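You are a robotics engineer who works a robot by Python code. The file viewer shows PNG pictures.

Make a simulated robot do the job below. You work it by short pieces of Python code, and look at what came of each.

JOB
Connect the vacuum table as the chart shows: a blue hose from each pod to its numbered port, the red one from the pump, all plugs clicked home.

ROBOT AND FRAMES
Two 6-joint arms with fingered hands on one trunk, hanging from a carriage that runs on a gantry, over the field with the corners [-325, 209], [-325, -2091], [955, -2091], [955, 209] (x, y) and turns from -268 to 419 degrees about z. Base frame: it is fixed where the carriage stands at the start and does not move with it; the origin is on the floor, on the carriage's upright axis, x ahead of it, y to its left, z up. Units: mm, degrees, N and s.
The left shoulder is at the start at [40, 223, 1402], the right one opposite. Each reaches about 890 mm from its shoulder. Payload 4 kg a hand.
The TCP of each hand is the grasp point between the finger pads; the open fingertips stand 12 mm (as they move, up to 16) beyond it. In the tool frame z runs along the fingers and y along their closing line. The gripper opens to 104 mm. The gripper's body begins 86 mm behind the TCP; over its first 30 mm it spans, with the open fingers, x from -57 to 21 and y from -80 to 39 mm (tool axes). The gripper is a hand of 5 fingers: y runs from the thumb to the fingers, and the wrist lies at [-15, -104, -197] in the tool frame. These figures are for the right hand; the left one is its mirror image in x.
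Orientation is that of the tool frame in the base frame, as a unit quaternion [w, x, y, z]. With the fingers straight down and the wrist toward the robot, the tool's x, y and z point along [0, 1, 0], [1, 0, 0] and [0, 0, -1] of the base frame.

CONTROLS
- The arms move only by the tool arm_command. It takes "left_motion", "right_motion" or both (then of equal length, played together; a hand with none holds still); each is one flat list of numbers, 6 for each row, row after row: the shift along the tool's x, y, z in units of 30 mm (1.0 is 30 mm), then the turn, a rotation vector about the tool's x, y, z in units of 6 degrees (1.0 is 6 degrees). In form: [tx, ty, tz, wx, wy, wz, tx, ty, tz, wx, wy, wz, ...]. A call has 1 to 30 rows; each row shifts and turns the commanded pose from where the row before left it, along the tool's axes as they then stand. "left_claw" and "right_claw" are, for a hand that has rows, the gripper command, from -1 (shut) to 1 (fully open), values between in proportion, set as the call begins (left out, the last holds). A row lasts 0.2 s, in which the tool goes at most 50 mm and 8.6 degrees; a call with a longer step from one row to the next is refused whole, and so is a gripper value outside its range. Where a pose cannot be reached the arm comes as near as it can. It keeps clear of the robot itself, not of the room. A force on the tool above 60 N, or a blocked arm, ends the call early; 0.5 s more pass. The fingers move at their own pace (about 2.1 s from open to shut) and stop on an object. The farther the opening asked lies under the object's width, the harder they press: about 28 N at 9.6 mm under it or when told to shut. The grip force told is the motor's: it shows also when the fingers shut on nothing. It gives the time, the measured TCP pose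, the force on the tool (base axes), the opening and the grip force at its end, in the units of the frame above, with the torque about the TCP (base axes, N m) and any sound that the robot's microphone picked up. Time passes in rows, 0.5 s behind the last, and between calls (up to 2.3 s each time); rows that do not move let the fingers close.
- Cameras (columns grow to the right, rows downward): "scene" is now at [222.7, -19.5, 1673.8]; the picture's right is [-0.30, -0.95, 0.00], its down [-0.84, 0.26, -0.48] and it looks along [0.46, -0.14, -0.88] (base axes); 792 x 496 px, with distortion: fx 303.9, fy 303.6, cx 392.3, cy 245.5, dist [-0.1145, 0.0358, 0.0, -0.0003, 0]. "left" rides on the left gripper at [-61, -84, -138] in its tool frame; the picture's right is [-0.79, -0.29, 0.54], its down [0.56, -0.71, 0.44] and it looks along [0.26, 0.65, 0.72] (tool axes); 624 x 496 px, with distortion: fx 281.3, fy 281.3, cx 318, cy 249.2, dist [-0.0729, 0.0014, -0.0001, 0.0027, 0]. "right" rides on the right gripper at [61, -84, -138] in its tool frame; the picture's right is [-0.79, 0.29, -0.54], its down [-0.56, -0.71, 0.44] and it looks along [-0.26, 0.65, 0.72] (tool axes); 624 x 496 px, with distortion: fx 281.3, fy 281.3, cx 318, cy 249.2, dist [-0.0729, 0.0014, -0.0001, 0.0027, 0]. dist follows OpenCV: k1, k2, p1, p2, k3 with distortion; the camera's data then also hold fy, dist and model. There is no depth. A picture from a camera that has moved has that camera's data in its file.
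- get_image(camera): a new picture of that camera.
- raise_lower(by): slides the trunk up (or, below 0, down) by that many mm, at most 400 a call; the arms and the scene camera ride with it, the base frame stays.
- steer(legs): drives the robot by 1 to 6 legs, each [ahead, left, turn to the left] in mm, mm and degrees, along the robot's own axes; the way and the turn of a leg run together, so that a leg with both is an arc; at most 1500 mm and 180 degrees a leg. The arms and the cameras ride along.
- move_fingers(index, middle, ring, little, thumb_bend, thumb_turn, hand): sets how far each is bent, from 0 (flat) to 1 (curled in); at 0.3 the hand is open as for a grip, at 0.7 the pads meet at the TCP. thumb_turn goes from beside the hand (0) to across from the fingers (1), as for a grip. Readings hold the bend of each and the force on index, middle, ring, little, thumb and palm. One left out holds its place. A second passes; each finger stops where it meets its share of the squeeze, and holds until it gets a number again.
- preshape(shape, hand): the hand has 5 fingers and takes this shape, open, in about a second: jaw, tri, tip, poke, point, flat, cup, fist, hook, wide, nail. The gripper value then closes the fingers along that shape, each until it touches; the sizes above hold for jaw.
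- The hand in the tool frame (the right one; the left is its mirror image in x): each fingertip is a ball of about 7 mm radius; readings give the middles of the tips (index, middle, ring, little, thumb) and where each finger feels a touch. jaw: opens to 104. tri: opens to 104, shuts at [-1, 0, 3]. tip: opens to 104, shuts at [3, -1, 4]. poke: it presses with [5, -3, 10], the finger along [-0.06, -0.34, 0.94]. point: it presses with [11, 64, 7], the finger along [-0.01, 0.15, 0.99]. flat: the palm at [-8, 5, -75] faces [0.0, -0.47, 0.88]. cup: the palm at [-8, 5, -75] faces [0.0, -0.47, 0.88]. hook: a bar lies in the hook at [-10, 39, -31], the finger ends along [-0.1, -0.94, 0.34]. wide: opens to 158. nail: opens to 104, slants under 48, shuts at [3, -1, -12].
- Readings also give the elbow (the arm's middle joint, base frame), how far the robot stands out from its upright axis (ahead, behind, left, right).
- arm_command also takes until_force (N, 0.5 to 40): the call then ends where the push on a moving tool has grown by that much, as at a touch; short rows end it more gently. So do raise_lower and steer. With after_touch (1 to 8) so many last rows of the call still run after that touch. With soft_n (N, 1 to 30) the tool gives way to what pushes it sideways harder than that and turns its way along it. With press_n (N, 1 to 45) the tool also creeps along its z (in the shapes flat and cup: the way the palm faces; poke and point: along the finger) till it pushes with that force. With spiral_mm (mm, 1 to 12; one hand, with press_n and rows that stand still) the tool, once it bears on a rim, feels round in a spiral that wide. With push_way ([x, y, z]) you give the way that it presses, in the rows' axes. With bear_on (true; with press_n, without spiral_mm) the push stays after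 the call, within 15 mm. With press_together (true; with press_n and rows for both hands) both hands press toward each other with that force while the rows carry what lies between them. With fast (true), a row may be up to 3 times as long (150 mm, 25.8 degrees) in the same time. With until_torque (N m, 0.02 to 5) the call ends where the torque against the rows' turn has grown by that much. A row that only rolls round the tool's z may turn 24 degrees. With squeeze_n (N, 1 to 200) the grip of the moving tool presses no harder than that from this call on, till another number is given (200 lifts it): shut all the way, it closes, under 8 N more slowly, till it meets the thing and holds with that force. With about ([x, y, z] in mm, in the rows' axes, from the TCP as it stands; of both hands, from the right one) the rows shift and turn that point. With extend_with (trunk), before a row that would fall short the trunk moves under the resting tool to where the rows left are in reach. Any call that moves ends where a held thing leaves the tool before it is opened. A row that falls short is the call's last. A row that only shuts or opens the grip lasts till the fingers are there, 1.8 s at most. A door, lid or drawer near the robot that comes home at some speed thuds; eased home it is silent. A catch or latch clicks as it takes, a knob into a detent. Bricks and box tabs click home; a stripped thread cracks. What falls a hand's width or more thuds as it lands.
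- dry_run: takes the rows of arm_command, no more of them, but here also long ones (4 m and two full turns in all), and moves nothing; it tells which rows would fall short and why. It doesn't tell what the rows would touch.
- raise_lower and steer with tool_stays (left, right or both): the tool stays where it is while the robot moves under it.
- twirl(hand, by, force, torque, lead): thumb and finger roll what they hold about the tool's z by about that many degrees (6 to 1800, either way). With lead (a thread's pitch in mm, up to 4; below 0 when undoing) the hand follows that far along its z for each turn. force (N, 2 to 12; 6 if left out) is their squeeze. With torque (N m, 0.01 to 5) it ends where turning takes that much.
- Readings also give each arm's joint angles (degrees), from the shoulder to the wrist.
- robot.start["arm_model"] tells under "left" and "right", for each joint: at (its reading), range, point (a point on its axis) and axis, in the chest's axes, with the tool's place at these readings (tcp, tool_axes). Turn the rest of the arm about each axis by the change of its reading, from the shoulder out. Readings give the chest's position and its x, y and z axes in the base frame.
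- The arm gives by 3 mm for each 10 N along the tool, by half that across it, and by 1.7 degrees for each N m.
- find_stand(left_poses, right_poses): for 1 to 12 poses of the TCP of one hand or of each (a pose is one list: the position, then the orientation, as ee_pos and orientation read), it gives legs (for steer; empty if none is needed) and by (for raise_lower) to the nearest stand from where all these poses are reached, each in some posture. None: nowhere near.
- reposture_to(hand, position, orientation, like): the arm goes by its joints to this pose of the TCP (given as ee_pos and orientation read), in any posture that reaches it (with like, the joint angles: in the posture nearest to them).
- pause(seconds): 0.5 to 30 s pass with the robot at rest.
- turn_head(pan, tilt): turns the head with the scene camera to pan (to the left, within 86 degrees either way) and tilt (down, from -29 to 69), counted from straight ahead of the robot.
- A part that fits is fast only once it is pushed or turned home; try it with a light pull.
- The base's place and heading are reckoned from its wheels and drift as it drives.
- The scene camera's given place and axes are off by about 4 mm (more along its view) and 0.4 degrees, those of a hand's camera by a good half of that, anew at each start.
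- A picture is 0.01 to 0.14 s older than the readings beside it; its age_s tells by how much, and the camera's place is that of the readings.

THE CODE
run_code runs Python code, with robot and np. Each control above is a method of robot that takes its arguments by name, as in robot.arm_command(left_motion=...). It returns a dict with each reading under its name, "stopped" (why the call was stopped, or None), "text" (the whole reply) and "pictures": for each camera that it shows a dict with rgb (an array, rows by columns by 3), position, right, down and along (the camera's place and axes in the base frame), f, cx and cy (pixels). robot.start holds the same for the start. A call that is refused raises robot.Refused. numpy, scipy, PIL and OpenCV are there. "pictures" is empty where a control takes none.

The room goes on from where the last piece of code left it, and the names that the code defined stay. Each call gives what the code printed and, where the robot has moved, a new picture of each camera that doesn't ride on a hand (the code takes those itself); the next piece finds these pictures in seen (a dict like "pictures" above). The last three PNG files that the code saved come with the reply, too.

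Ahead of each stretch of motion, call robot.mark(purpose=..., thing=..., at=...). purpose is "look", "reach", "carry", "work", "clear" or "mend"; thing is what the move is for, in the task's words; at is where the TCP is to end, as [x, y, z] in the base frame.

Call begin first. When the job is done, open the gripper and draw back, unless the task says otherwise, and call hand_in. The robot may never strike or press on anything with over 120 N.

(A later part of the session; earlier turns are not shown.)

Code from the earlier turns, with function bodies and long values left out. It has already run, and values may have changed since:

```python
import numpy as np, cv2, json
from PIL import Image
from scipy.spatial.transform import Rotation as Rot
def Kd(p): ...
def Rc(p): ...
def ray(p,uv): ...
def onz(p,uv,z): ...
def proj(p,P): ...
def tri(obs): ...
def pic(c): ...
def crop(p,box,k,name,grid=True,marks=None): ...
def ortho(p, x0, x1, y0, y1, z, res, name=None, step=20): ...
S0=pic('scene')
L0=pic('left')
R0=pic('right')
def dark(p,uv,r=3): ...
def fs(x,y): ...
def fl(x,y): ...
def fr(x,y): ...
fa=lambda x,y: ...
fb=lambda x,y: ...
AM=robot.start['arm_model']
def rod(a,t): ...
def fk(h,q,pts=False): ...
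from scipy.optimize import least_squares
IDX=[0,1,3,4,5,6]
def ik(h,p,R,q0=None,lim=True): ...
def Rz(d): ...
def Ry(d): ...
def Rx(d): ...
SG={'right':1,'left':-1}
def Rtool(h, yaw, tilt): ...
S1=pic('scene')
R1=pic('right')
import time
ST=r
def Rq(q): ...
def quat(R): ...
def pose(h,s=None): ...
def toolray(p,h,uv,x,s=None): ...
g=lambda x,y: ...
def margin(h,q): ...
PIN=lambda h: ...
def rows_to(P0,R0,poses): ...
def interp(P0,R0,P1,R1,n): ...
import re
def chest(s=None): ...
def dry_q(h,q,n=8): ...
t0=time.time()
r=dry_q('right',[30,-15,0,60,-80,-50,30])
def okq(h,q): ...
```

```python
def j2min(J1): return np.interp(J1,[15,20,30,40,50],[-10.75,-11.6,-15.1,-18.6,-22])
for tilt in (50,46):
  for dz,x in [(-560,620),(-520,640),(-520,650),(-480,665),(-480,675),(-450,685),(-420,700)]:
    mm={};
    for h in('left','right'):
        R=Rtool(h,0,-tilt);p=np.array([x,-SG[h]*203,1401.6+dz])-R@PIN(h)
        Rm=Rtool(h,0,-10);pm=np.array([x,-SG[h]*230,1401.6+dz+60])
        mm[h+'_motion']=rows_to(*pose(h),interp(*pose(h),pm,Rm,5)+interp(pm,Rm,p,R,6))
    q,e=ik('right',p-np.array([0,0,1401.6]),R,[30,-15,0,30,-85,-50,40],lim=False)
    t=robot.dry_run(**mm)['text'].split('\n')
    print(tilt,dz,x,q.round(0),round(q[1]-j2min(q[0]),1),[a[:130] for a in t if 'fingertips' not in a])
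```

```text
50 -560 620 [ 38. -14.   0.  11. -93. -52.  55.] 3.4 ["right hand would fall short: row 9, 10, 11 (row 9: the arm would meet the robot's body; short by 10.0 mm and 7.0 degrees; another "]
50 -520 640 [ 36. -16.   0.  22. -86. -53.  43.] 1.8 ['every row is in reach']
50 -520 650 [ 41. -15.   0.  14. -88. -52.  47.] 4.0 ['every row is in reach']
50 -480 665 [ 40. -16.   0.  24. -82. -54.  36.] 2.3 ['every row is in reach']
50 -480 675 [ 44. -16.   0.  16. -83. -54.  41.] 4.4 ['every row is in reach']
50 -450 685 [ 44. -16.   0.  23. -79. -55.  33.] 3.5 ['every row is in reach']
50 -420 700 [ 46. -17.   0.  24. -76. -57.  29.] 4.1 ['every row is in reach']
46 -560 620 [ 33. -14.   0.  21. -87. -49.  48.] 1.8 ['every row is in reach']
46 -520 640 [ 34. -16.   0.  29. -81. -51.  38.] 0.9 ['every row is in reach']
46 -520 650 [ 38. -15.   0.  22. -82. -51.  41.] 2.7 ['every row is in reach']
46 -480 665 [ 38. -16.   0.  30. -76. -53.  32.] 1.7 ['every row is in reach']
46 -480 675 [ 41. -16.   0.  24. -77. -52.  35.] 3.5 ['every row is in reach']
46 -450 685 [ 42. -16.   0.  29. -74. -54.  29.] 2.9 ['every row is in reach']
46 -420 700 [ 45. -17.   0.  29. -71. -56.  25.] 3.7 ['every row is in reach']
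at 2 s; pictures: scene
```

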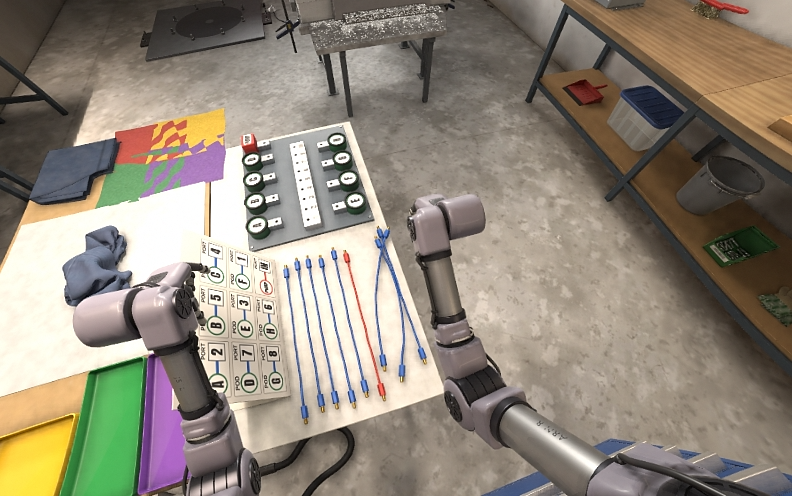

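```python
LOG=[]
def upd(r):
    global ST
    ST=r
    if r.get('stopped'): print('STOPPED:',r['stopped'])
    for k in r:
        if 'sound' in k or 'heard' in k: print(k,r[k])
    return r
def base(s=None):
    C,RC=chest(s);return C[0],C[1],np.degrees(np.arctan2(RC[1,0],RC[0,0]))
def leg_to(x,y,hd,b=None):
    x0,y0,h0=base() if b is None else b
    d=(Rz(-h0)@np.array([x-x0,y-y0,0]))[:2];t=np.radians(hd-h0)
    if abs(t)<1e-4: return [float(d[0]),float(d[1]),float(hd-h0)]
    V=np.array([[np.sin(t),-(1-np.cos(t))],[1-np.cos(t),np.sin(t)]])/t
    u=np.linalg.solve(V,d);return [float(u[0]),float(u[1]),float(hd-h0)]
lg=np.array(leg_to(481,-682,90));print(lg)
robot.mark(purpose='reach',thing='red hose plugs',at=[684,-7,811])
r=upd(robot.steer(legs=[list(map(float,lg/3))]))
print(r['text']);print(base())
c=np.array([581.5,-100.5,0]);print('expected',c-Rz(30)@c)
S2=pic('scene');L2=pic('left');R2=pic('right');ST2=ST
```

```text
[-158.18 -913.58   90.  ]
time_s: 4.2
left_ee_pos: [341.4, 237.1, 1080.4]
left_orientation: [0.0, 0.499, 0.866, 0.0]
left_contact_force: [0.5, 0.7, 0.1]
left_moment: [0.0, -0.01, 0.01]
left_gripper_width: 98.8
left_grasp_force: 0.0
left_shape: tip
left_bend: [0.32, 0.93, 0.95, 0.96, 0.3, 0.98]
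left_finger forces: [0.0, 0.0, 0.1, 0.0, 0.1, 0.1]
left_fingertips: [[-10.7, 56.7, 3.3], [10.1, -3.8, -46.4], [26.2, -6.6, -55.0], [41.7, -10.2, -61.0], [-0.4, -59.5, 1.3]]
left_joint angles: [19.8, 8.6, 0.0, 112.3, 8.2, -94.9, 3.3]
left_elbow: [47.6, 30.6, 1092.0]
right_ee_pos: [639.6, -193.3, 1028.0]
right_orientation: [0.0, 0.501, 0.866, 0.0]
right_contact_force: [0.2, -0.5, 0.7]
right_moment: [0.01, -0.01, -0.01]
right_gripper_width: 104.1
right_grasp_force: 0.1
right_shape: tip
right_bend: [0.3, 0.93, 0.95, 0.96, 0.3, 0.98]
right_finger forces: [0.1, 0.0, 0.0, 0.0, 0.0, 0.0]
right_fingertips: [[10.4, 57.6, 2.4], [-9.4, -3.2, -47.0], [-26.0, -6.5, -54.7], [-41.8, -9.9, -61.1], [-0.3, -60.0, 1.7]]
right_joint angles: [22.5, -10.0, 0.0, 97.1, -9.7, -82.5, -1.2]
right_elbow: [280.0, -343.6, 1101.0]
trunk travel left (down, up): [-575.0, 225.0]
robot x, y, heading: [25.2, -298.7, 30.4]
stands out: [652.0, 94.0, 371.0, 287.0]
chest position: [26.3, -301.1, 1402.7]
chest axes: [[0.8656, 0.5008, -0.0001], [-0.5008, 0.8656, -0.0001], [0.0, 0.0001, 1.0]]
head pan, tilt: [-17.3, 61.4]
(np.float64(26.3), np.float64(-301.1), np.float64(30.051880948115123))
expected [  27.66 -304.21    0.  ]
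at 4 s; pictures: scene
```

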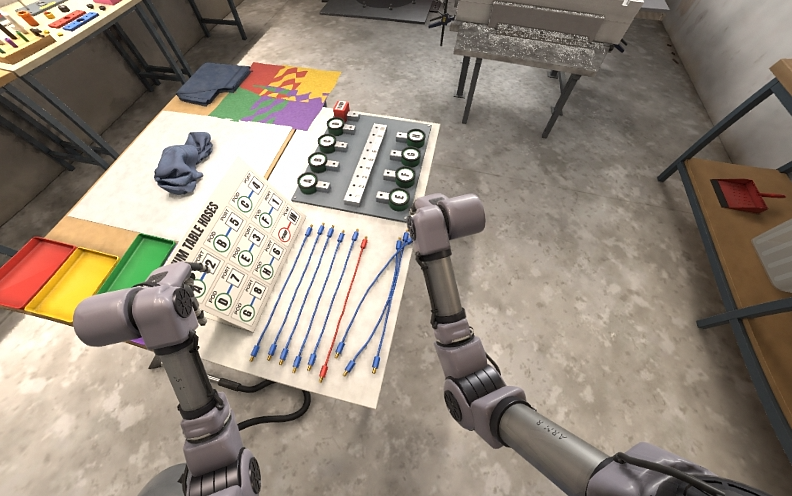

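```python
r=upd(robot.steer(legs=[leg_to(481,-682,90)]))
print(base(),r['robot x, y, heading'])
S3=pic('scene');L3=pic('left');R3=pic('right');ST3=ST
r=upd(robot.raise_lower(by=-120))
print(r['text'])
S4=pic('scene');L4=pic('left');R4=pic('right');ST4=ST
Image.fromarray(np.vstack([np.hstack([L2['rgb'],R2['rgb']]),np.hstack([L3['rgb'],R3['rgb']]),np.hstack([L4['rgb'],R4['rgb']])])).save('a.png')
```

```text
(np.float64(496.1), np.float64(-681.5), np.float64(91.31796588031128)) [493.7, -680.6, 91.1]
time_s: 10.0
left_ee_pos: [174.9, -146.7, 961.3]
left_orientation: [0.0, -0.012, 1.0, 0.001]
left_contact_force: [0.0, -0.2, 0.3]
left_moment: [-0.03, -0.01, 0.02]
left_gripper_width: 98.8
left_grasp_force: 0.1
left_shape: tip
left_bend: [0.32, 0.93, 0.95, 0.96, 0.3, 0.98]
left_finger forces: [0.0, 0.0, 0.1, 0.0, 0.1, 0.0]
left_fingertips: [[-10.7, 56.7, 3.3], [10.1, -3.8, -46.4], [26.2, -6.6, -55.0], [41.7, -10.2, -61.0], [-0.4, -59.5, 1.3]]
left_joint angles: [19.8, 8.6, 0.0, 112.3, 8.2, -94.8, 3.3]
left_elbow: [221.3, -501.3, 971.5]
right_ee_pos: [695.9, -91.5, 909.5]
right_orientation: [0.0, -0.011, 1.0, -0.001]
right_contact_force: [0.6, -0.6, 0.5]
right_moment: [-0.01, 0.01, 0.05]
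right_gripper_width: 104.1
right_grasp_force: 0.0
right_shape: tip
right_bend: [0.3, 0.93, 0.95, 0.96, 0.3, 0.98]
right_finger forces: [0.0, 0.1, 0.0, 0.1, 0.0, 0.0]
right_fingertips: [[10.4, 57.6, 2.4], [-9.4, -3.2, -47.0], [-26.0, -6.5, -54.7], [-41.8, -9.9, -61.1], [-0.3, -60.0, 1.7]]
right_joint angles: [22.4, -10.0, 0.0, 97.2, -9.7, -82.4, -1.2]
right_elbow: [655.6, -479.6, 979.7]
trunk travel left (down, up): [-455.0, 345.0]
robot x, y, heading: [494.0, -680.7, 91.1]
stands out: [652.0, 94.0, 371.0, 287.0]
chest position: [498.6, -680.0, 1283.1]
chest axes: [[-0.0232, 0.9997, 0.0001], [-0.9997, -0.0232, 0.0], [0.0, -0.0001, 1.0]]
head pan, tilt: [-17.3, 61.4]
at 10 s; pictures: scene, a.png
```

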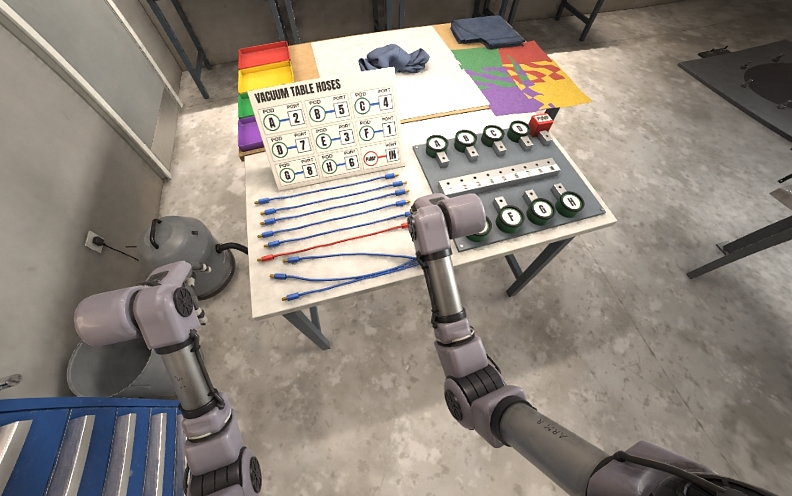

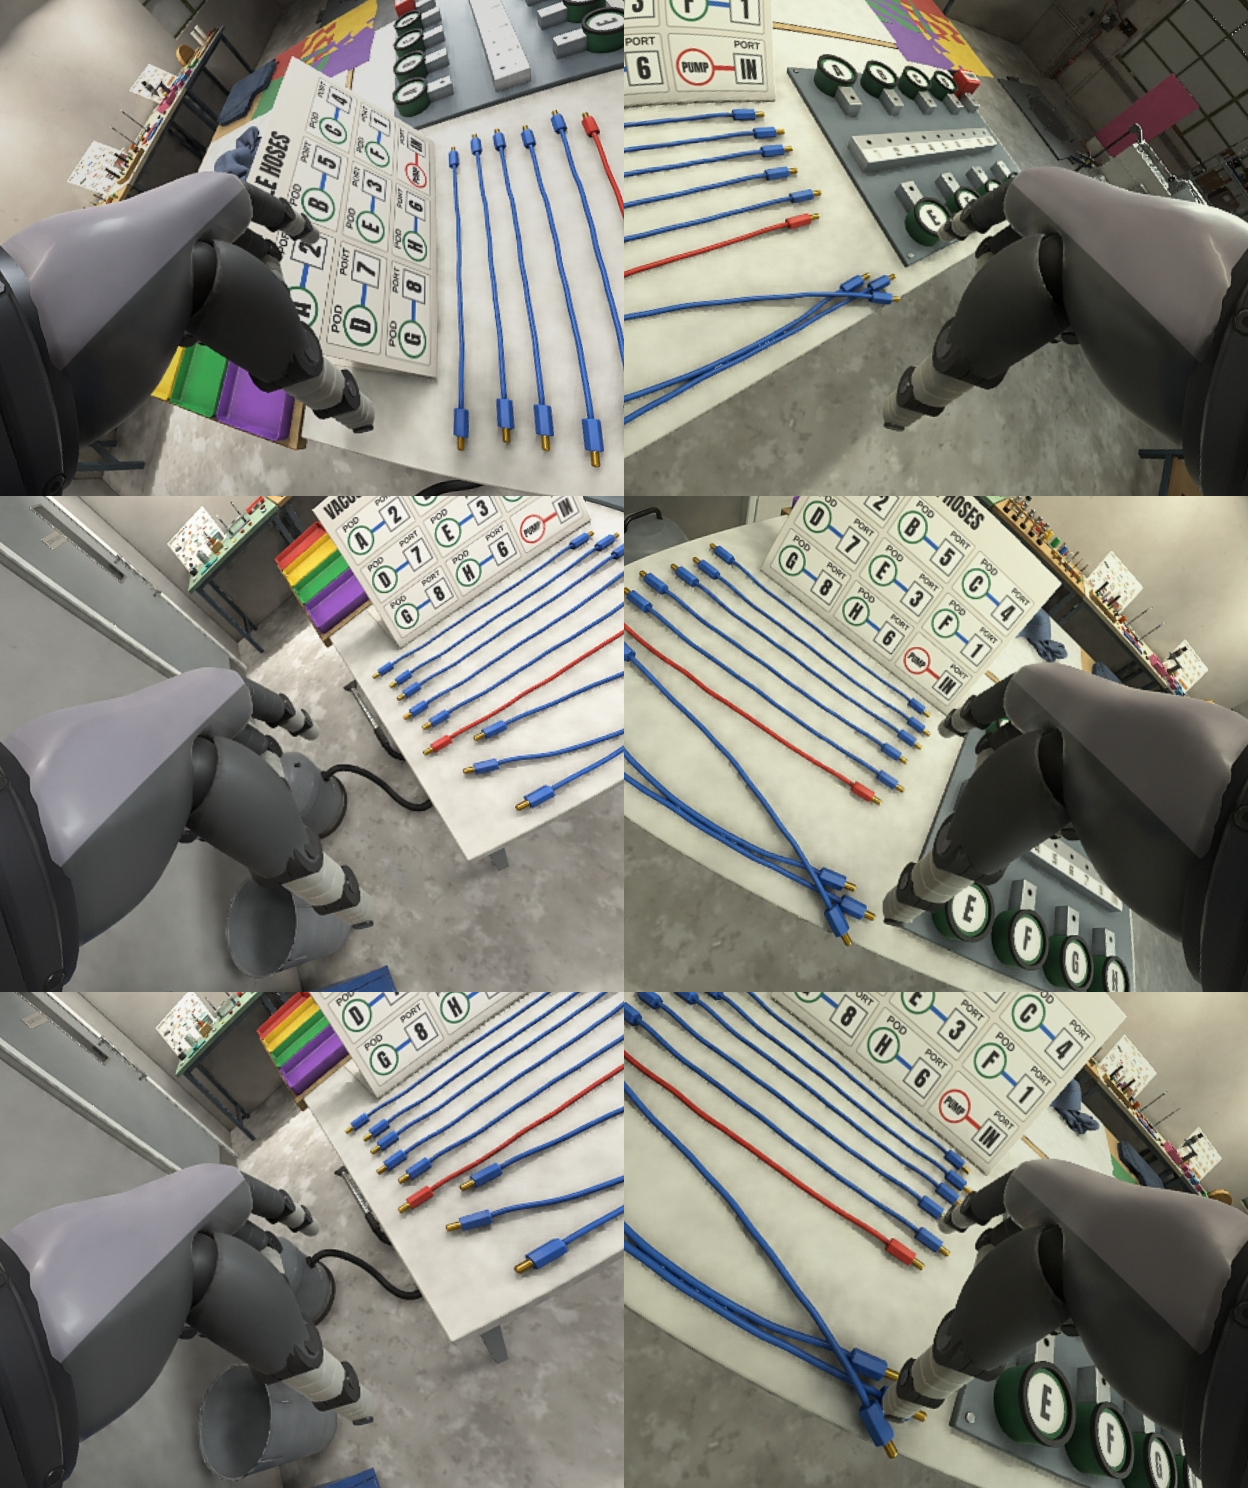

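```python
VIEWS={}   # id -> (pic, cam, stand)
for i,(a,b,c,st) in enumerate([(S0,L0,R0,0),(S2,L2,R2,1),(S3,L3,R3,2),(S4,L4,R4,2)]):
    VIEWS[f'S{i}']=(a,'scene',st);VIEWS[f'L{i}']=(b,'left',st);VIEWS[f'R{i}']=(c,'right',st)
HOLE={}
for i,k in enumerate(['1','2','3','4','5','6','7','8','IN']): HOLE[k]=np.array([838+44.9*i,83.5,842.5])
for i,k in enumerate('ABCD'): HOLE[k]=np.array([864+104*i,187,842.5])
for i,k in enumerate('EFGH'): HOLE[k]=np.array([863+104*i,-19.5,842.5])
HOLE['P']=np.array([1260,196,842.5])
def sheet(ims,name,cols):
    h=max(i.shape[0] for i in ims);w=max(i.shape[1] for i in ims);n=(len(ims)+cols-1)//cols
    o=np.zeros((n*(h+2),cols*(w+2),3),'u1')
    for i,im in enumerate(ims): o[(i//cols)*(h+2):(i//cols)*(h+2)+im.shape[0],(i%cols)*(w+2):(i%cols)*(w+2)+im.shape[1]]=im
    Image.fromarray(o).save(name)
def zoom(p,box,k,marks=(),lines=(),label=None):
    x0,y0,x1,y1=[int(round(a)) for a in box]
    im=np.array(Image.fromarray(p['rgb']).crop((x0,y0,x1,y1)).resize(((x1-x0)*k,(y1-y0)*k),Image.BICUBIC)).copy()
    f=lambda u,v:(int(round((u-x0+.5)*k*16)),int(round((v-y0+.5)*k*16)))
    for u,v in marks: cv2.circle(im,f(u,v),24,(255,0,255),-1,cv2.LINE_AA,4)
    for L in lines:
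        cv2.polylines(im,[np.array([f(*a) for a in L],np.int32)],False,(0,255,0),1,cv2.LINE_AA,4)
    if label: cv2.putText(im,label,(3,14),0,0.5,(255,0,255),1)
    return im
ims=[]
for v in ['S1','S2','S3','L1','R1','R2']:
    p=VIEWS[v][0];uv=proj(p,list(HOLE.values()));c=np.clip(uv,0,[p['rgb'].shape[1],p['rgb'].shape[0]]);c=(c.min(0)+c.max(0))/2
    ims.append(zoom(p,(c[0]-85,c[1]-70,c[0]+85,c[1]+70),4,marks=uv,label=v))
sheet(ims,'a.png',2)
```

```text
at 10 s; pictures: a.png
```

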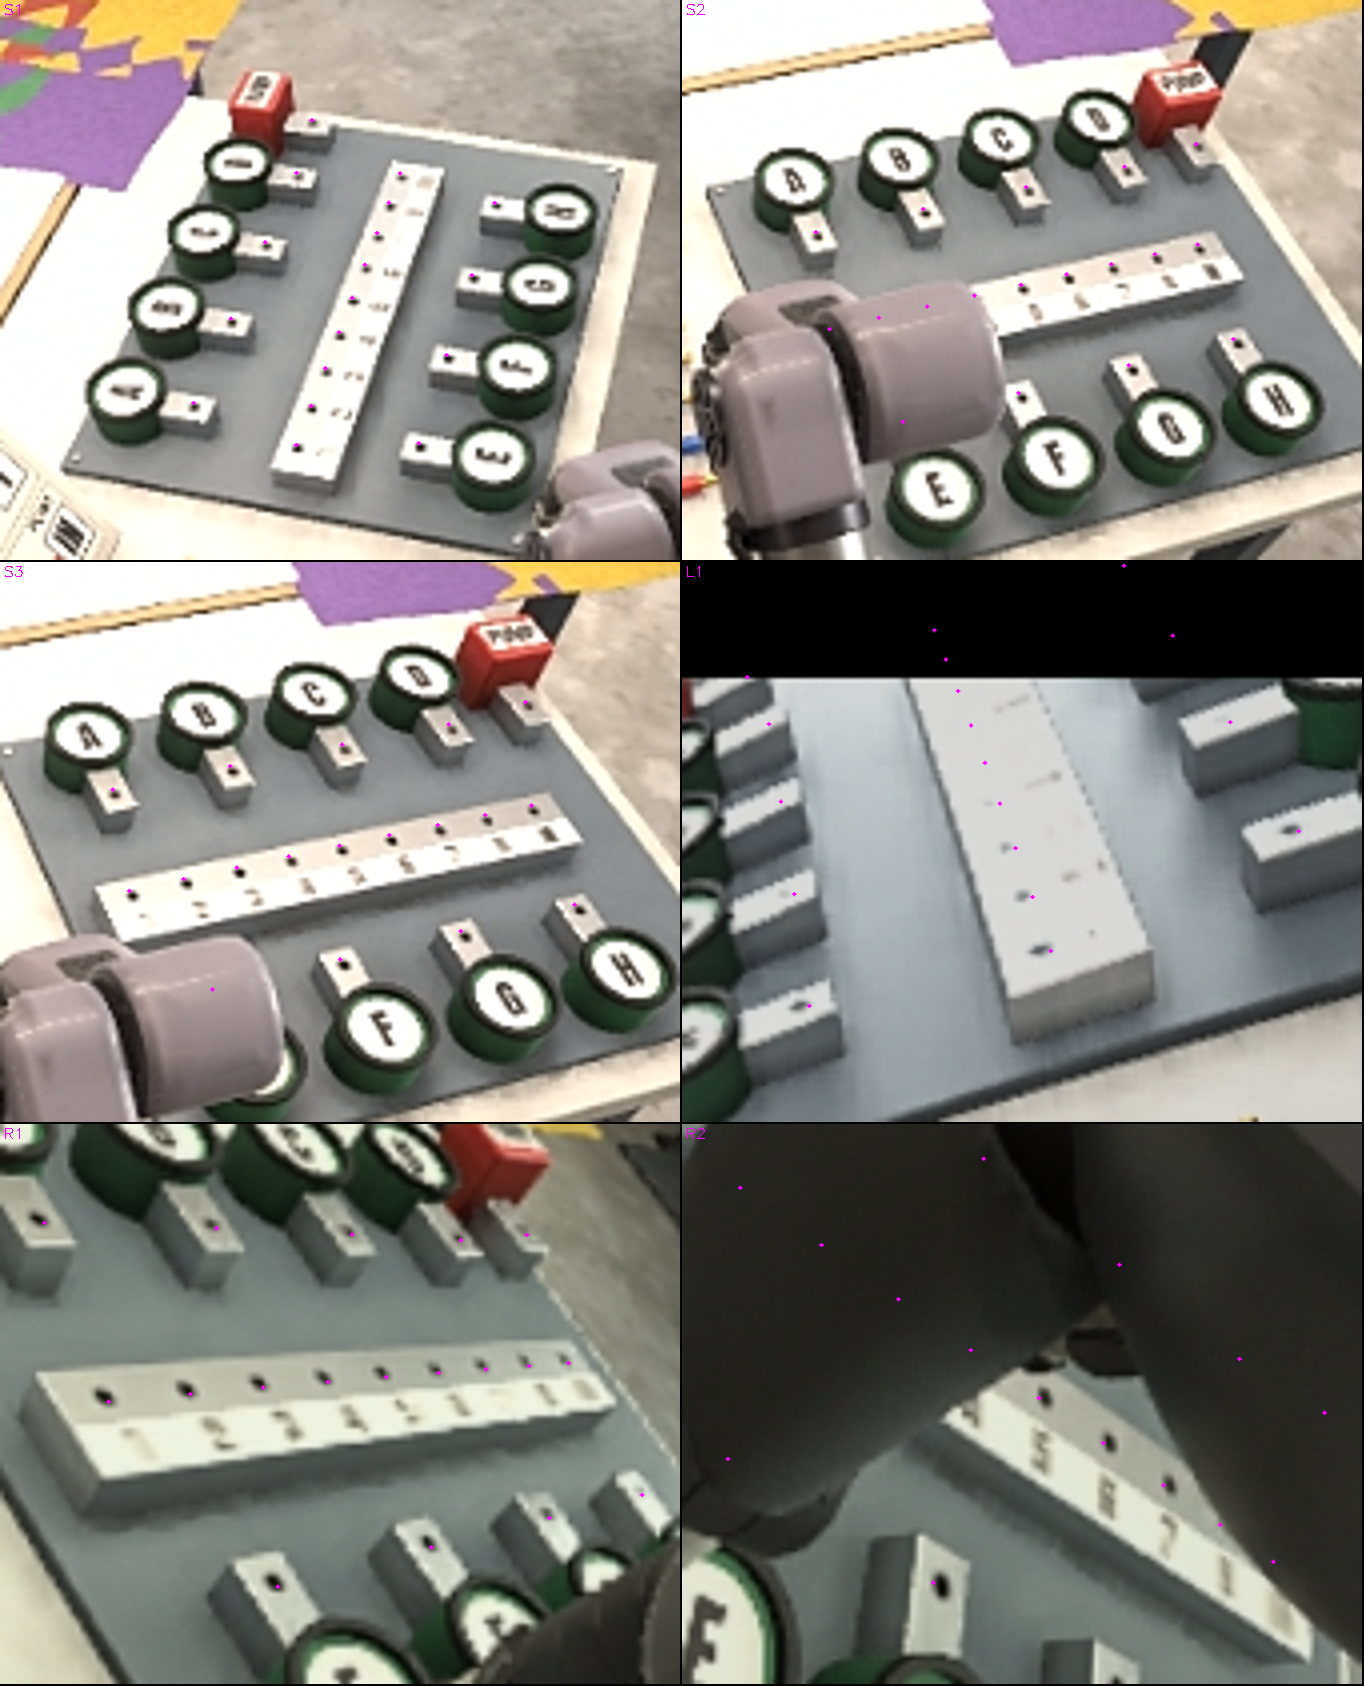

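```python
from scipy.ndimage import map_coordinates
from scipy.spatial import ConvexHull
def pj(p,P):
    P=np.atleast_2d(P);c=(P-p['position'])@p['R'];a=c[:,0]/c[:,2];b=c[:,1]/c[:,2];r2=a*a+b*b
    k1,k2,p1,p2,k3=p['dist']; f=1+k1*r2+k2*r2**2+k3*r2**3
    return np.c_[(a*f+2*p1*a*b+p2*(r2+2*a*a))*p['f']+p['cx'],(b*f+p1*(r2+2*b*b)+2*p2*a*b)*p['fy']+p['cy']]
MOUNT={c:np.zeros(6) for c in('scene','left','right')}
STAND={0:np.zeros(3),1:np.zeros(3),2:np.zeros(3)}
PIV=np.array([900.,80,0])
def st_T(s):  # reported frame -> world
    R=Rz(s[2]);return R,PIV-R@PIV+np.array([s[0],s[1],0])
def cor(p,cam,s=None,m=None,n=None):
    m=MOUNT[cam] if m is None else m
    if n is not None: m=m+n
    R=Rc(p) if 'R0' not in p else p['R0'];p['R0']=R
    o=np.array(p['position'])+R@m[:3];R=R@Rot.from_rotvec(np.radians(m[3:])).as_matrix()
    if s is not None:
        A,t=st_T(s);o=A@o+t;R=A@R
    q={k:p[k] for k in('rgb','f','fy','cx','cy','dist')};q.update(position=o,R=R,right=R[:,0],down=R[:,1],along=R[:,2]);return q
def V(v): p,c,s=VIEWS[v];return cor(p,c,STAND[s])
def findhole(p,X,srch=2.5):
    H,W=p['rgb'].shape[:2];d=X-p['position']
    if d@p['R'][:,2]<0.55*np.linalg.norm(d): return None
    uv=pj(p,X)[0]
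    if not(8<uv[0]<W-8 and 8<uv[1]<H-8): return None
    if 'g' not in p: p['g']=p['rgb'].astype(float).mean(2)
    a=np.linspace(0,2*np.pi,20,endpoint=False);cs=np.c_[np.cos(a),np.sin(a),0*a]
    px=np.linalg.norm(d)/p['f']
    ring=pj(p,X+cs*min(10.5,max(8,4+2.2*px)))-uv;inn=np.vstack([pj(p,X+cs*r) for r in(.8,2.2)])-uv
    sm=lambda q:map_coordinates(p['g'],[q[:,1],q[:,0]],order=1,mode='nearest')
    best=None
    for du in np.arange(-srch,srch+.1,.5):
        for dv in np.arange(-srch,srch+.1,.5):
            c=uv+[du,dv];sc=np.percentile(sm(c+ring),15)-sm(c+inn).mean()
            if best is None or sc>best[0]: best=(sc,c)
    sc,c=best;bg=np.median(sm(c+ring))
    if sc<0.25*bg or bg<70: return None
    gx,gy=np.mgrid[-1:1:21j,-1:1:21j];m=gx**2+gy**2<=1
    dd=pj(p,X+np.c_[gx[m],gy[m],0*gx[m]]*min(9.5,max(7,4+1.8*px)))-uv
    for _ in range(5):
        val=sm(c+dd);w=np.clip(bg-val-0.2*(bg-val.min()),0,None);c=c+(w@dd)/w.sum()
    return c
OBS={}
def detect(v,srch=3,skip=()):
    p=V(v);n=[]
    for k,X in HOLE.items():
        OBS.pop((v,k),None)
        if k in skip: continue
        c=findhole(p,X,srch)
        if c is not None: OBS[(v,k)]=c;n.append(k)
    return n
for v in VIEWS: print(v,detect(v))
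HPR={k:v.copy() for k,v in HOLE.items()}
EXTRA={}  # free points
def BA(verbose=True):
    vs=sorted({v for v,k in OBS});ks=list(HOLE)+list(EXTRA);ss=[s for s in STAND if s!=0];cams=list(MOUNT)
    PT={**HOLE,**EXTRA}
    x0=np.r_[np.concatenate([MOUNT[c] for c in cams]),np.concatenate([STAND[s] for s in ss]),np.concatenate([PT[k] for k in ks]),np.zeros(6*len(vs))]
    byv={v:([k for vv,k in OBS if vv==v]) for v in vs};uvs={v:np.array([OBS[(v,k)] for k in byv[v]]) for v in vs}
    i1=18;i2=i1+3*len(ss);i3=i2+3*len(ks)
    def un(x): return dict(zip(cams,x[:i1].reshape(-1,6))),{0:np.zeros(3),**dict(zip(ss,x[i1:i2].reshape(-1,3)))},dict(zip(ks,x[i2:i3].reshape(-1,3))),dict(zip(vs,x[i3:].reshape(-1,6)))
    man=['1','2','3','4','5','6','7','8','IN']
    def f(x,parts=False):
        M,S,P,N=un(x);res={}
        for v in vs:
            p,c,s=VIEWS[v];res[v]=pj(cor(p,c,S[s],M[c],N[v]),np.array([P[k] for k in byv[v]]))-uvs[v]
        if parts: return res
        e=np.concatenate([res[v].ravel() for v in vs])/0.25;e=np.sign(e)*np.sqrt(2*2.0*(np.sqrt(1+e*e/2.0)-1))
        pr=[M['scene']/[3,3,4,.3,.3,.3],M['left']/[1.6,1.6,2.2,.2,.2,.2],M['right']/[1.6,1.6,2.2,.2,.2,.2]]+[S[s]/[5,5,.4] for s in ss]+[N[v]/[.3,.3,.3,.05,.05,.05] for v in vs]
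        z=np.array([P[k][2] for k in HOLE]);pr.append((z-z.mean())/0.05)
        for row in(man,list('ABCD'),list('EFGH')):
            a=np.array([P[k] for k in row]);pr.append(((a[2:]-2*a[1:-1]+a[:-2])[:,:2]/0.05).ravel())
        return np.concatenate([e]+pr)
    r=least_squares(f,x0,method='lm',max_nfev=20000)
    M,S,P,N=un(r.x)
    for c in cams: MOUNT[c]=M[c].copy()
    for s in ss: STAND[s]=S[s].copy()
    for k in HOLE: HOLE[k]=P[k].copy()
    for k in EXTRA: EXTRA[k]=P[k].copy()
    if verbose:
        sd=np.sqrt(np.diag(np.linalg.pinv(r.jac.T@r.jac)));Ms,Ss,Ps,_=un(sd)
        for c in cams: print(c,MOUNT[c],'+-',Ms[c])
        for s in ss[-3:]: print('stand',s,STAND[s],'+-',Ss[s])
        print({k:HOLE[k].round(1).tolist() for k in HOLE},Ps['5'])
        print({v:(len(e),round(float(np.sqrt((e**2).mean())),2)) for v,e in f(r.x,True).items()})
BA()
```

```text
S0 ['1', '2', '3', '4', '5', '6', '7', '8', 'IN', 'A', 'B', 'C', 'D', 'E', 'F', 'G', 'H', 'P']
L0 ['1', '2', '3', '4', '5', 'A', 'B', 'E', 'F', 'G']
R0 ['1', '2', '3', '4', '5', '6', '7', '8', 'IN', 'A', 'B', 'C', 'D', 'E', 'F', 'G']
S1 ['1', '2', '3', '4', '5', '6', '7', '8', 'IN', 'A', 'B', 'C', 'D', 'E', 'F', 'G', 'H', 'P']
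L1 ['1', '2', 'A', 'E']
R1 ['1', '2', '3', '4', '5', '6', '7', '8', 'IN', 'A', 'B', 'C', 'D', 'E', 'F', 'G']
S2 ['5', '6', '7', '8', 'IN', 'A', 'B', 'C', 'D', 'F', 'G', 'H', 'P']
L2 []
R2 ['5', '6', '7', 'F', 'G', 'H']
S3 ['1', '2', '3', '4', '5', '6', '7', '8', 'IN', 'A', 'B', 'C', 'D', 'F', 'G', 'H', 'P']
L3 []
R3 ['E', 'F']
scene [-0.96 -1.24  0.33  0.21 -0.11 -0.17] +- [1.76 1.82 2.51 0.1  0.09 0.12]
left [ 0.26 -0.41  0.52 -0.07  0.1   0.07] +- [1.35 1.29 1.63 0.12 0.13 0.12]
right [-0.    0.6  -0.82  0.17 -0.13  0.18] +- [1.22 1.22 1.61 0.09 0.09 0.1 ]
stand 1 [ 2.14 -1.04 -0.04] +- [0.89 0.93 0.08]
stand 2 [ 0.75  2.45 -0.06] +- [1.85 2.1  0.09]
{'1': [838.0, 85.1, 845.0], '2': [882.7, 85.1, 845.0], '3': [927.4, 85.1, 845.0], '4': [972.1, 85.2, 845.0], '5': [1016.7, 85.2, 845.0], '6': [1061.4, 85.3, 845.0], '7': [1106.1, 85.3, 845.0], '8': [1150.7, 85.3, 845.0], 'IN': [1195.4, 85.4, 845.0], 'A': [863.0, 188.4, 845.0], 'B': [967.2, 188.3, 845.0], 'C': [1071.4, 188.3, 845.0], 'D': [1175.7, 188.3, 845.0], 'E': [862.6, -18.1, 845.0], 'F': [966.9, -18.0, 845.0], 'G': [1071.3, -18.0, 845.0], 'H': [1175.6, -17.9, 845.0], 'P': [1259.9, 199.5, 845.0]} [2.81 1.64 2.16]
{'L0': (10, 0.07), 'L1': (4, 0.06), 'R0': (16, 0.09), 'R1': (16, 0.1), 'R2': (6, 0.09), 'R3': (2, 0.35), 'S0': (18, 0.06), 'S1': (18, 0.06), 'S2': (13, 0.06), 'S3': (17, 0.05)}
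at 10 s; pictures: none, as the robot has not moved
```

```python
DIM=dict(w=14.,L=30.,rp=4.,lp=14.)
def plugframe(d,roll,up=(0,0,1.)):
    d=d/np.linalg.norm(d);u=np.array(up,float);u=u-d*(u@d);u/=np.linalg.norm(u);s=np.cross(u,d)
    a=np.radians(roll);return d,s*np.cos(a)+u*np.sin(a),-s*np.sin(a)+u*np.cos(a)
def plugpts(c,d,roll,dim=None,up=(0,0,1.)):
    D=DIM if dim is None else dim
    d,s,u=plugframe(d,roll,up);a=np.arange(6)*np.pi/3;hx=(np.outer(np.cos(a),s)+np.outer(np.sin(a),u))*D['w']/np.sqrt(3)
    b=np.arange(16)*np.pi/8;ci=(np.outer(np.cos(b),s)+np.outer(np.sin(b),u))*D['rp']
    return np.vstack([c+d*D['L']/2+hx,c-d*D['L']/2+hx]),np.vstack([c+d*(D['L']/2+D['lp'])+ci,c+d*D['L']/2+ci])
def outline(p,c,d,roll,dim=None,up=(0,0,1.)):
    o=[]
    for P in plugpts(c,d,roll,dim,up):
        uv=pj(p,P);h=ConvexHull(uv).vertices;o.append(uv[np.r_[h,h[0]]])
    return o
def showplug(p,c,d,roll,k=None,label=None,up=(0,0,1.),half=36,size=440,draw=True):
    uv=pj(p,c+d*5)[0];r=int(half*p['f']/((c-p['position'])@p['R'][:,2]));k=k or max(2,int(size/2/r))
    return zoom(p,(uv[0]-r,uv[1]-r,uv[0]+r,uv[1]+r),k,lines=outline(p,c,d,roll,None,up) if draw else (),label=label)
def inpoly(q,poly,m): return np.array([cv2.pointPolygonTest(poly.astype('f4'),(float(a),float(b)),True)>m for a,b in q])
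def colmask(p,col):
    key='m_'+col
    if key not in p:
        I=p['rgb'].astype(float);R,G,B=I[...,0],I[...,1],I[...,2];S=R+G+B+40
        p[key]={'blue':(B-R)/S,'red':(R-G)/S,'brass':((R+G)/2-B)/S}[col]
    return p[key]
def edges(p,c,d,roll,col,rng,up,occ=None):
    body,pin=plugpts(c,d,roll,None,up);ub,upn=pj(p,body),pj(p,pin);hb,hp=ConvexHull(ub).vertices,ConvexHull(upn).vertices
    hose=pj(p,np.array([c-d*DIM['L']/2,c-d*(DIM['L']/2+18)]));sc=p['f']/((c-p['position'])@p['R'][:,2])
    H,W=p['rgb'].shape[:2];out=[];ts=np.arange(-rng-1.5,rng+1.51,.25)
    for part,uv,h,other in((0,ub,hb,upn[hp]),(1,upn,hp,ub[hb])):
        M=colmask(p,col if part==0 else 'brass');cen=uv[h].mean(0)
        for i,j in zip(h,np.roll(h,-1)):
            e=uv[j]-uv[i];l=np.linalg.norm(e);n=np.array([e[1],-e[0]])/l
            if n@(uv[i]-cen)<0:n=-n
            m=max(1,int(l/1.5))
            for t in(np.arange(m)+.5)/m:
                q=uv[i]+e*t
                if not(4<q[0]<W-4 and 4<q[1]<H-4): continue
                if inpoly([q+n],other,-1.5)[0]: continue
                if occ is not None and occ(q+n): continue
                hv=hose[1]-hose[0];tt=np.clip((q+n-hose[0])@hv/(hv@hv),0,1)
                if np.linalg.norm(q+n-hose[0]-tt*hv)<4.2*sc+1.2: continue
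                Q=q+np.outer(ts,n);v=map_coordinates(M,[Q[:,1],Q[:,0]],order=1)
                I=np.stack([map_coordinates(p['rgb'][...,ch].astype(float) if 'fl' not in p else p['fl'][ch],[Q[:,1],Q[:,0]],order=1) for ch in range(3)],1)
                g=v[:-8]-v[8:];k=int(np.argmax(g))
                if g[k]<0.08 or k in(0,len(g)-1): continue
                if v[min(k+10,len(v)-1)]>0.11: continue
                a,b=I[max(k-2,0)],I[min(k+10,len(v)-1)];s=(I-a)@(b-a)/((b-a)@(b-a))
                kk=[z for z in range(max(k-2,0),min(k+10,len(v)-1)) if s[z]<=.5<s[z+1]]
                if not kk: continue
                z=kk[0];tq=ts[z]+.25*(.5-s[z])/(s[z+1]-s[z])
                out.append((part,i,j,t,n,q+n*tq))
    return out
def fitplug(ps,c,d,roll,col,up=(0,0,1.),prior=None,fitdim=False,rngs=(4,3,2,1.5),occs=None,shift=0.0,quiet=False):
    # prior: function (c,d,roll)->residuals
    c=np.array(c,float);d=np.array(d,float);d/=np.linalg.norm(d)
    for p in ps:
        if 'fl' not in p: p['fl']=[p['rgb'][...,ch].astype(float) for ch in range(3)]
    for rng in rngs:
        E=[edges(p,c,d,roll,col,rng,up,None if occs is None else occs[i]) for i,p in enumerate(ps)];_,s,u=plugframe(d,0,up)
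        EE=[[np.array([e[k] for e in Ei]) for k in range(6)] if Ei else None for Ei in E]
        def un(x):
            dd=d+s*np.radians(x[3])+u*np.radians(x[4]);dim=dict(zip(DIM,np.array(list(DIM.values()))+x[6:10])) if fitdim else DIM
            return c+x[:3],dd/np.linalg.norm(dd),roll+x[5],dim
        def f(x):
            cc,dd,rr,dim=un(x);b,pn=plugpts(cc,dd,rr,dim,up);A=np.vstack([b,pn]);res=[]
            for ii,(p,e) in enumerate(zip(ps,EE)):
                if e is None: continue
                uv=pj(p,A);o=e[0]*12;q=uv[e[1]+o]*(1-e[3][:,None])+uv[e[2]+o]*e[3][:,None]
                if shift: q=q+x[10+2*ii:12+2*ii]
                r=((q-e[5])*e[4]).sum(1)/0.35;res.append(np.sign(r)*np.sqrt(np.log1p(r*r)))
            res.append(x[:6]/[15,15,15,30,30,60]);res.append(x[6:10]/5)
            if shift: res.append(x[10:]/shift)
            if prior: res.append(np.array(prior(cc,dd,rr),float))
            return np.concatenate(res)
        r=least_squares(f,np.zeros(10+(2*len(ps) if shift else 0)),method='lm')
        c,d,roll,dim=un(r.x)
        if fitdim: DIM.update({k:float(v) for k,v in dim.items()})
    sd=np.sqrt(np.diag(np.linalg.pinv(r.jac.T@r.jac)))
    if not quiet: print('c',c,'d',d.round(3),'roll %.0f'%roll,'n',[len(e) for e in E],'sd',sd[:6].round(1),'rms %.2f'%np.sqrt((r.fun**2).mean()),r.x[10:].round(1) if shift else '')
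    return c,d,roll
ps=[V(v) for v in('L0','R0','R1','R2','R3','L1')]
cF,dF,rF=fitplug(ps,[684,-5.5,812],[1,0,0],0,'red',shift=.4)
cF,dF,rF=fitplug(ps,cF,dF,rF,'red',fitdim=True,shift=.4,rngs=(2,1.5,1.5));print(DIM)
ims=[showplug(p,cF,dF,rF) for p in ps]
ps=[V(v) for v in('L2','L3','S0','S1','S3')]
cN,dN,rN=fitplug(ps,[277,-1,812],[-1,0,0],0,'red',shift=.4)
ims+=[showplug(p,cN,dN,rN) for p in ps[:3]]
sheet(ims,'a.png',3)
```

```text
c [678.64  -5.46 812.61] d [ 1. -0.  0.] roll 2 n [47, 51, 47, 44, 63, 38] sd [0.3 0.2 0.4 0.2 0.3 0.7] rms 0.67 [ 0.3 -0.1  0.1 -0.2  0.   0.2  0.2 -0.2  0.2  0.2 -0.1  0.7]
c [679.58  -5.36 812.35] d [ 1.   -0.    0.01] roll 1 n [44, 52, 49, 47, 62, 38] sd [0.3 0.2 0.4 0.2 0.3 0.6] rms 0.52 [ 0.3 -0.3  0.1 -0.2  0.   0.2  0.2 -0.2  0.   0.1 -0.1  0.6]
{'w': 14.435996839792418, 'L': 28.58814702304855, 'rp': 4.159592521901078, 'lp': 13.376609021314673}
c [273.64  -2.84 811.21] d [-1.   -0.03  0.07] roll -0 n [44, 55, 24, 22, 25] sd [0.3 0.7 1.2 1.  1.5 1.1] rms 0.68 [-0.  -0.5 -0.4  0.5  0.2 -0.   0.6 -0.2  0.5 -0.3]
at 10 s; pictures: a.png
```

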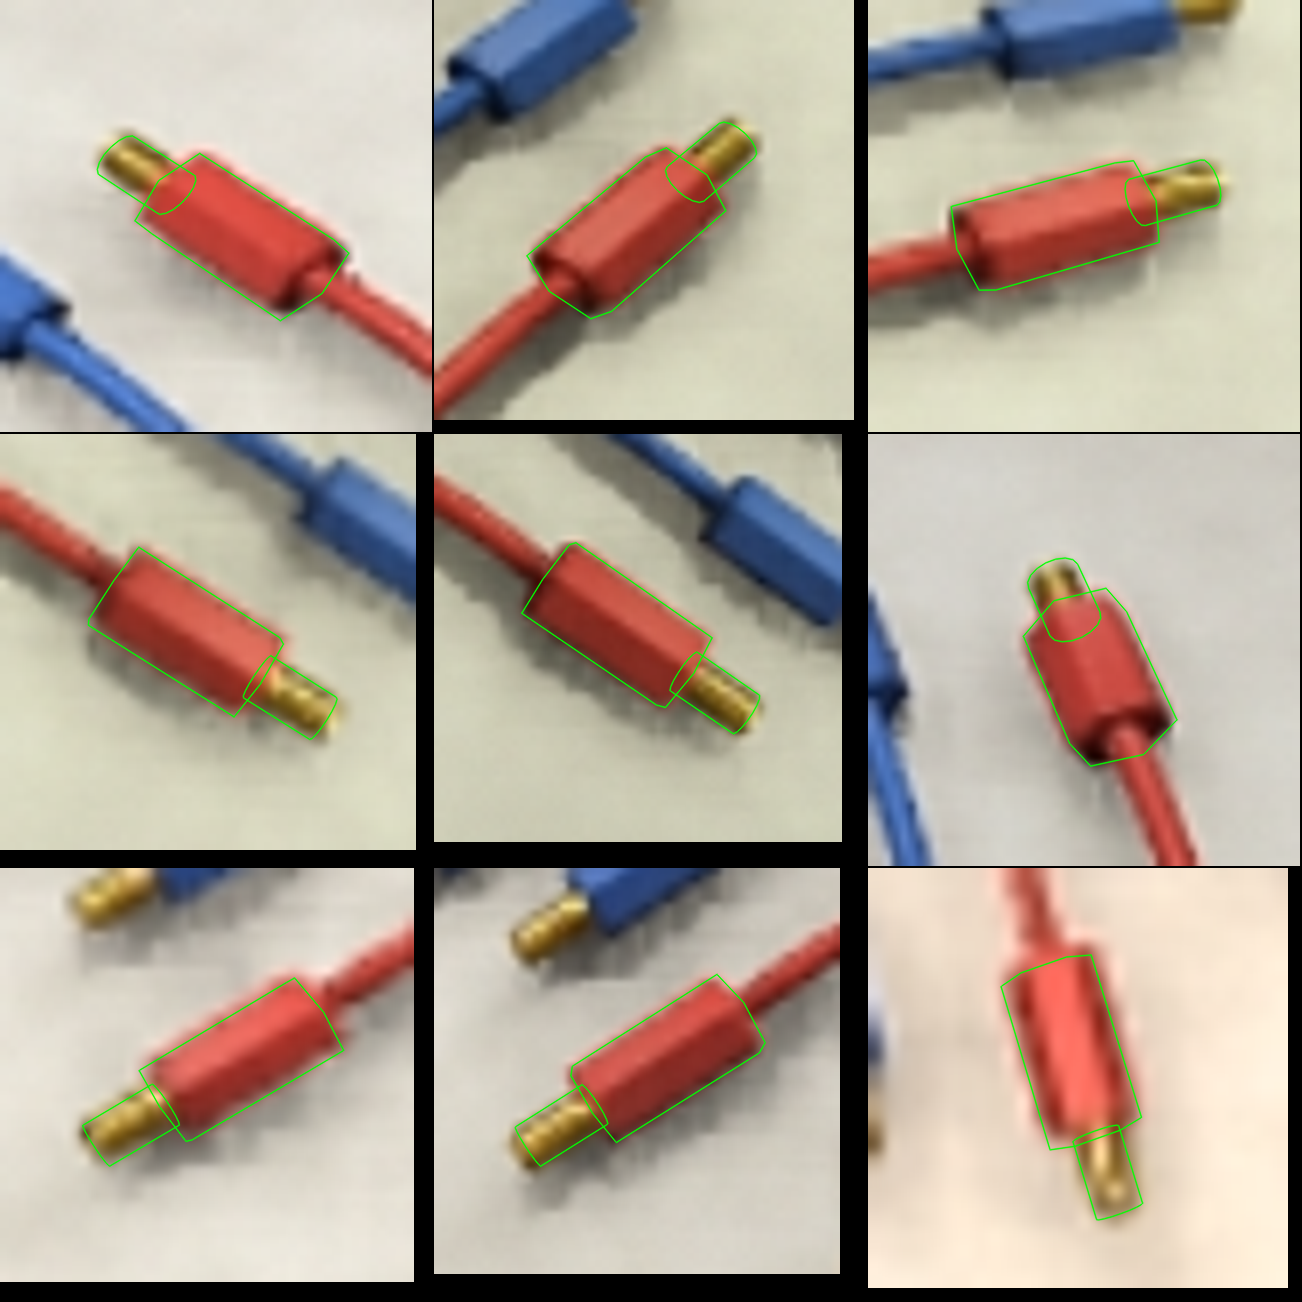

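```python
DIM.update(w=14.2,L=28.4,rp=4.1,lp=13.6)
CUR=2
def w2r(P,R):
    A,t=st_T(STAND[CUR]);return A.T@(P-t),A.T@R
def wpose(h,s=None):
    A,t=st_T(STAND[CUR]);P,R=pose(h,s);return A@P+t,A@R
def claw(w): return float(np.clip(w/52-1,-1,1))
def ease(n): t=np.arange(1,n+1)/n;return 0.6*(1-np.cos(np.pi*t))/2+0.4*t
def path(keys,n):
    # smooth path through key poses (first is the start)
    from scipy.interpolate import PchipInterpolator as PC
    from scipy.spatial.transform import RotationSpline,Slerp
    P=np.array([k[0] for k in keys]);Rs=Rot.from_matrix([k[1] for k in keys])
    ds=[max(np.linalg.norm(P[i+1]-P[i]),np.degrees((Rs[i].inv()*Rs[i+1]).magnitude())*4.5,1e-3) for i in range(len(P)-1)]
    s=np.r_[0,np.cumsum(ds)];t=np.clip(ease(n)*s[-1],0,s[-1])
    return list(zip(PC(s,P)(t),Slerp(s,Rs)(t).as_matrix()))
def nrows(keys,mm=32,dg=6):
    return int(np.ceil(sum(max(np.linalg.norm(b[0]-a[0])/mm,np.degrees(Rot.from_matrix(a[1].T@b[1]).magnitude())/dg) for a,b in zip(keys,keys[1:]))))
def mk(paths): return {h+'_motion':rows_to(*pose(h),[w2r(*a) for a in ps]) for h,ps in paths.items()}
def plan(keys,n=None,mm=32,dg=6):
    K={h:[wpose(h)]+list(k) for h,k in keys.items()}
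    n=n or max(1,max(nrows(k,mm,dg) for k in K.values()))
    return {h:path(k,n) for h,k in K.items()}
def dry(paths):
    r=robot.dry_run(**mk(paths));t=[a for a in r['text'].split('\n') if 'fingertips' not in a]
    return t==['every row is in reach'],t
def brief(hs=('left','right')):
    for h in hs:
        P,R=wpose(h);print(h,'P',P.round(1),'F',ST[h+'_contact_force'],'w',ST[h+'_gripper_width'],'g',ST[h+'_grasp_force'],'tips',ST[h+'_fingertips'][0],ST[h+'_fingertips'][4],'ff',ST[h+'_finger forces'],'q',ST[h+'_joint angles'])
def go(paths,check=True,**kw):
    if check:
        ok,t=dry(paths)
        if not ok: print('NOT RUN',t);return None
    r=upd(robot.arm_command(**mk(paths),**kw))
    for h,ps in paths.items():
        P,R=wpose(h);print(h,'err',(P-ps[-1][0]).round(1),'%.1f deg'%np.degrees(Rot.from_matrix(R.T@ps[-1][1]).magnitude()))
    for l in r['text'].split('\n'):
        if not re.match(r'(left_|right_|time_s|trunk travel|robot x|stands out|chest|head pan)',l): print('>>',l)
    brief(paths.keys());return r
def pickpose(h,c,d,tilt,dz=0,back=3.,pin=None):
    yaw=np.degrees(np.arctan2(d[1],d[0]))+SG[h]*90
    R=Rtool(h,yaw,-tilt);return c-d*back+np.array([0,0,dz])-R@(PIN(h) if pin is None else pin),R
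cN[2]=812.3;dN=np.array([-1,-.01,0]);dF=np.array([1.,0,0])
G={'right':(cF,dF),'left':(cN,dN)}
for tl in (50,48,46):
    print(tl,dry(plan({h:[pickpose(h,*G[h],tl-5,38),pickpose(h,*G[h],tl,0)] for h in G})))
    C,RC=chest()
    for h in G:
        P,R=pickpose(h,*G[h],tl,0);q,e=ik(h,RC.T@(P-C),RC.T@R,[40,-16,0,25,-80*SG[h],-54,33*SG[h]],lim=False);print(h,q.round(0),e.round(1),(q[1]-j2min(q[0])).round(1))
```

```text
50 (False, ["right hand would fall short: row 3, 4, 5, 6, 7, 8, 9 (row 3: the arm would meet the robot's body; short by 11.0 mm and 4.0 degrees; another posture of the arm reaches the last pose; with extend_with the robot looks for a place from which the rows are in reach)"])
right [ 43. -17.   0.  20. -82. -56.  39.] 0.0 2.7
left [ 44. -15.   0.  18. -82. -53.  38.] 0.0 4.7
48 (False, ["right hand would fall short: row 3, 4, 5, 6, 7, 8, 9 (row 3: the arm would meet the robot's body; short by 8.0 mm and 3.0 degrees; another posture of the arm reaches the last pose; with extend_with the robot looks for a place from which the rows are in reach)"])
right [ 42. -17.   0.  23. -79. -56.  36.] 0.0 2.2
left [ 43. -15.   0.  22. -79. -52.  35.] 0.0 4.2
46 (False, ["right hand would fall short: row 3, 4, 5, 6, 7, 8, 9 (row 3: the arm would meet the robot's body; short by 4.0 mm and 1.0 degrees; another posture of the arm reaches the last pose; with extend_with the robot looks for a place from which the rows are in reach)"])
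right [ 41. -17.   0.  26. -77. -55.  34.] 0.0 1.9
left [ 42. -15.   0.  25. -76. -52.  33.] 0.0 3.9
at 10 s; pictures: scene
```

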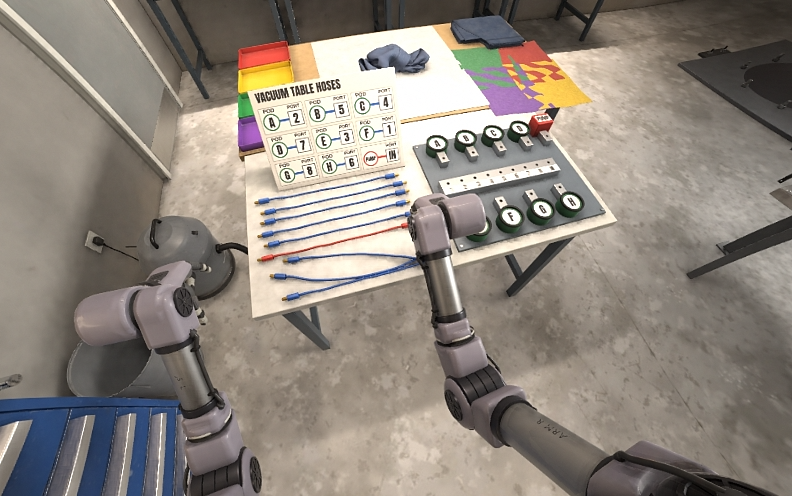

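```python
def qof(h,P,R,b=None,q0=None):
    if b is None:
        C,RC=chest();P,R=w2r(P,R)
    else: C,RC=np.array([b[0],b[1],b[3]]),Rz(b[2])
    if q0 is None: q0=[40,-16,0,25,-60*SG[h],-54,33*SG[h]]
    return ik(h,RC.T@(P-C),RC.T@R,q0,lim=False)
def marg(h,ps,b=None,q0=None):
    o=[];q=ST[h+'_joint angles'] if q0 is None else q0
    for P,R in ps:
        q,e=qof(h,P,R,b,q);o.append((round(float(q[1]-j2min(q[0])),1),int(q[3]),int(q[5]),round(float(e),1)))
    return o
def via(h,c,d,tilt,dz,out=0,fwd=0):
    P,R=pickpose(h,c,d,tilt,dz);C,RC=chest();return P+d*out+RC[:,0]*fwd,R
keys={h:[via(h,*G[h],14,75,15,-8),via(h,*G[h],32,52,5,5),via(h,*G[h],44,32,0,3)] for h in G}
pp=plan(keys)
for h in G: print(marg(h,pp[h]))
print(dry(pp))
```

```text
[(2.5, 93, -80, 0.0), (2.9, 87, -77, 0.0), (3.3, 80, -73, 0.0), (3.4, 72, -70, 0.0), (2.4, 67, -66, 0.0), (1.3, 61, -63, 0.0), (0.3, 55, -60, 0.0), (-0.3, 50, -59, 0.0), (-0.5, 45, -58, 0.0), (-0.5, 41, -57, 0.0), (-0.4, 38, -57, 0.0)]
[(17.5, 107, -92, 0.0), (14.0, 101, -88, 0.0), (10.9, 93, -83, 0.0), (8.7, 84, -77, 0.0), (7.2, 75, -72, 0.0), (6.1, 68, -67, 0.0), (4.0, 60, -62, 0.0), (2.7, 53, -58, 0.0), (1.9, 46, -56, 0.0), (1.7, 41, -55, 0.0), (1.7, 37, -54, 0.0)]
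(True, ['every row is in reach'])
at 10 s; pictures: scene
```

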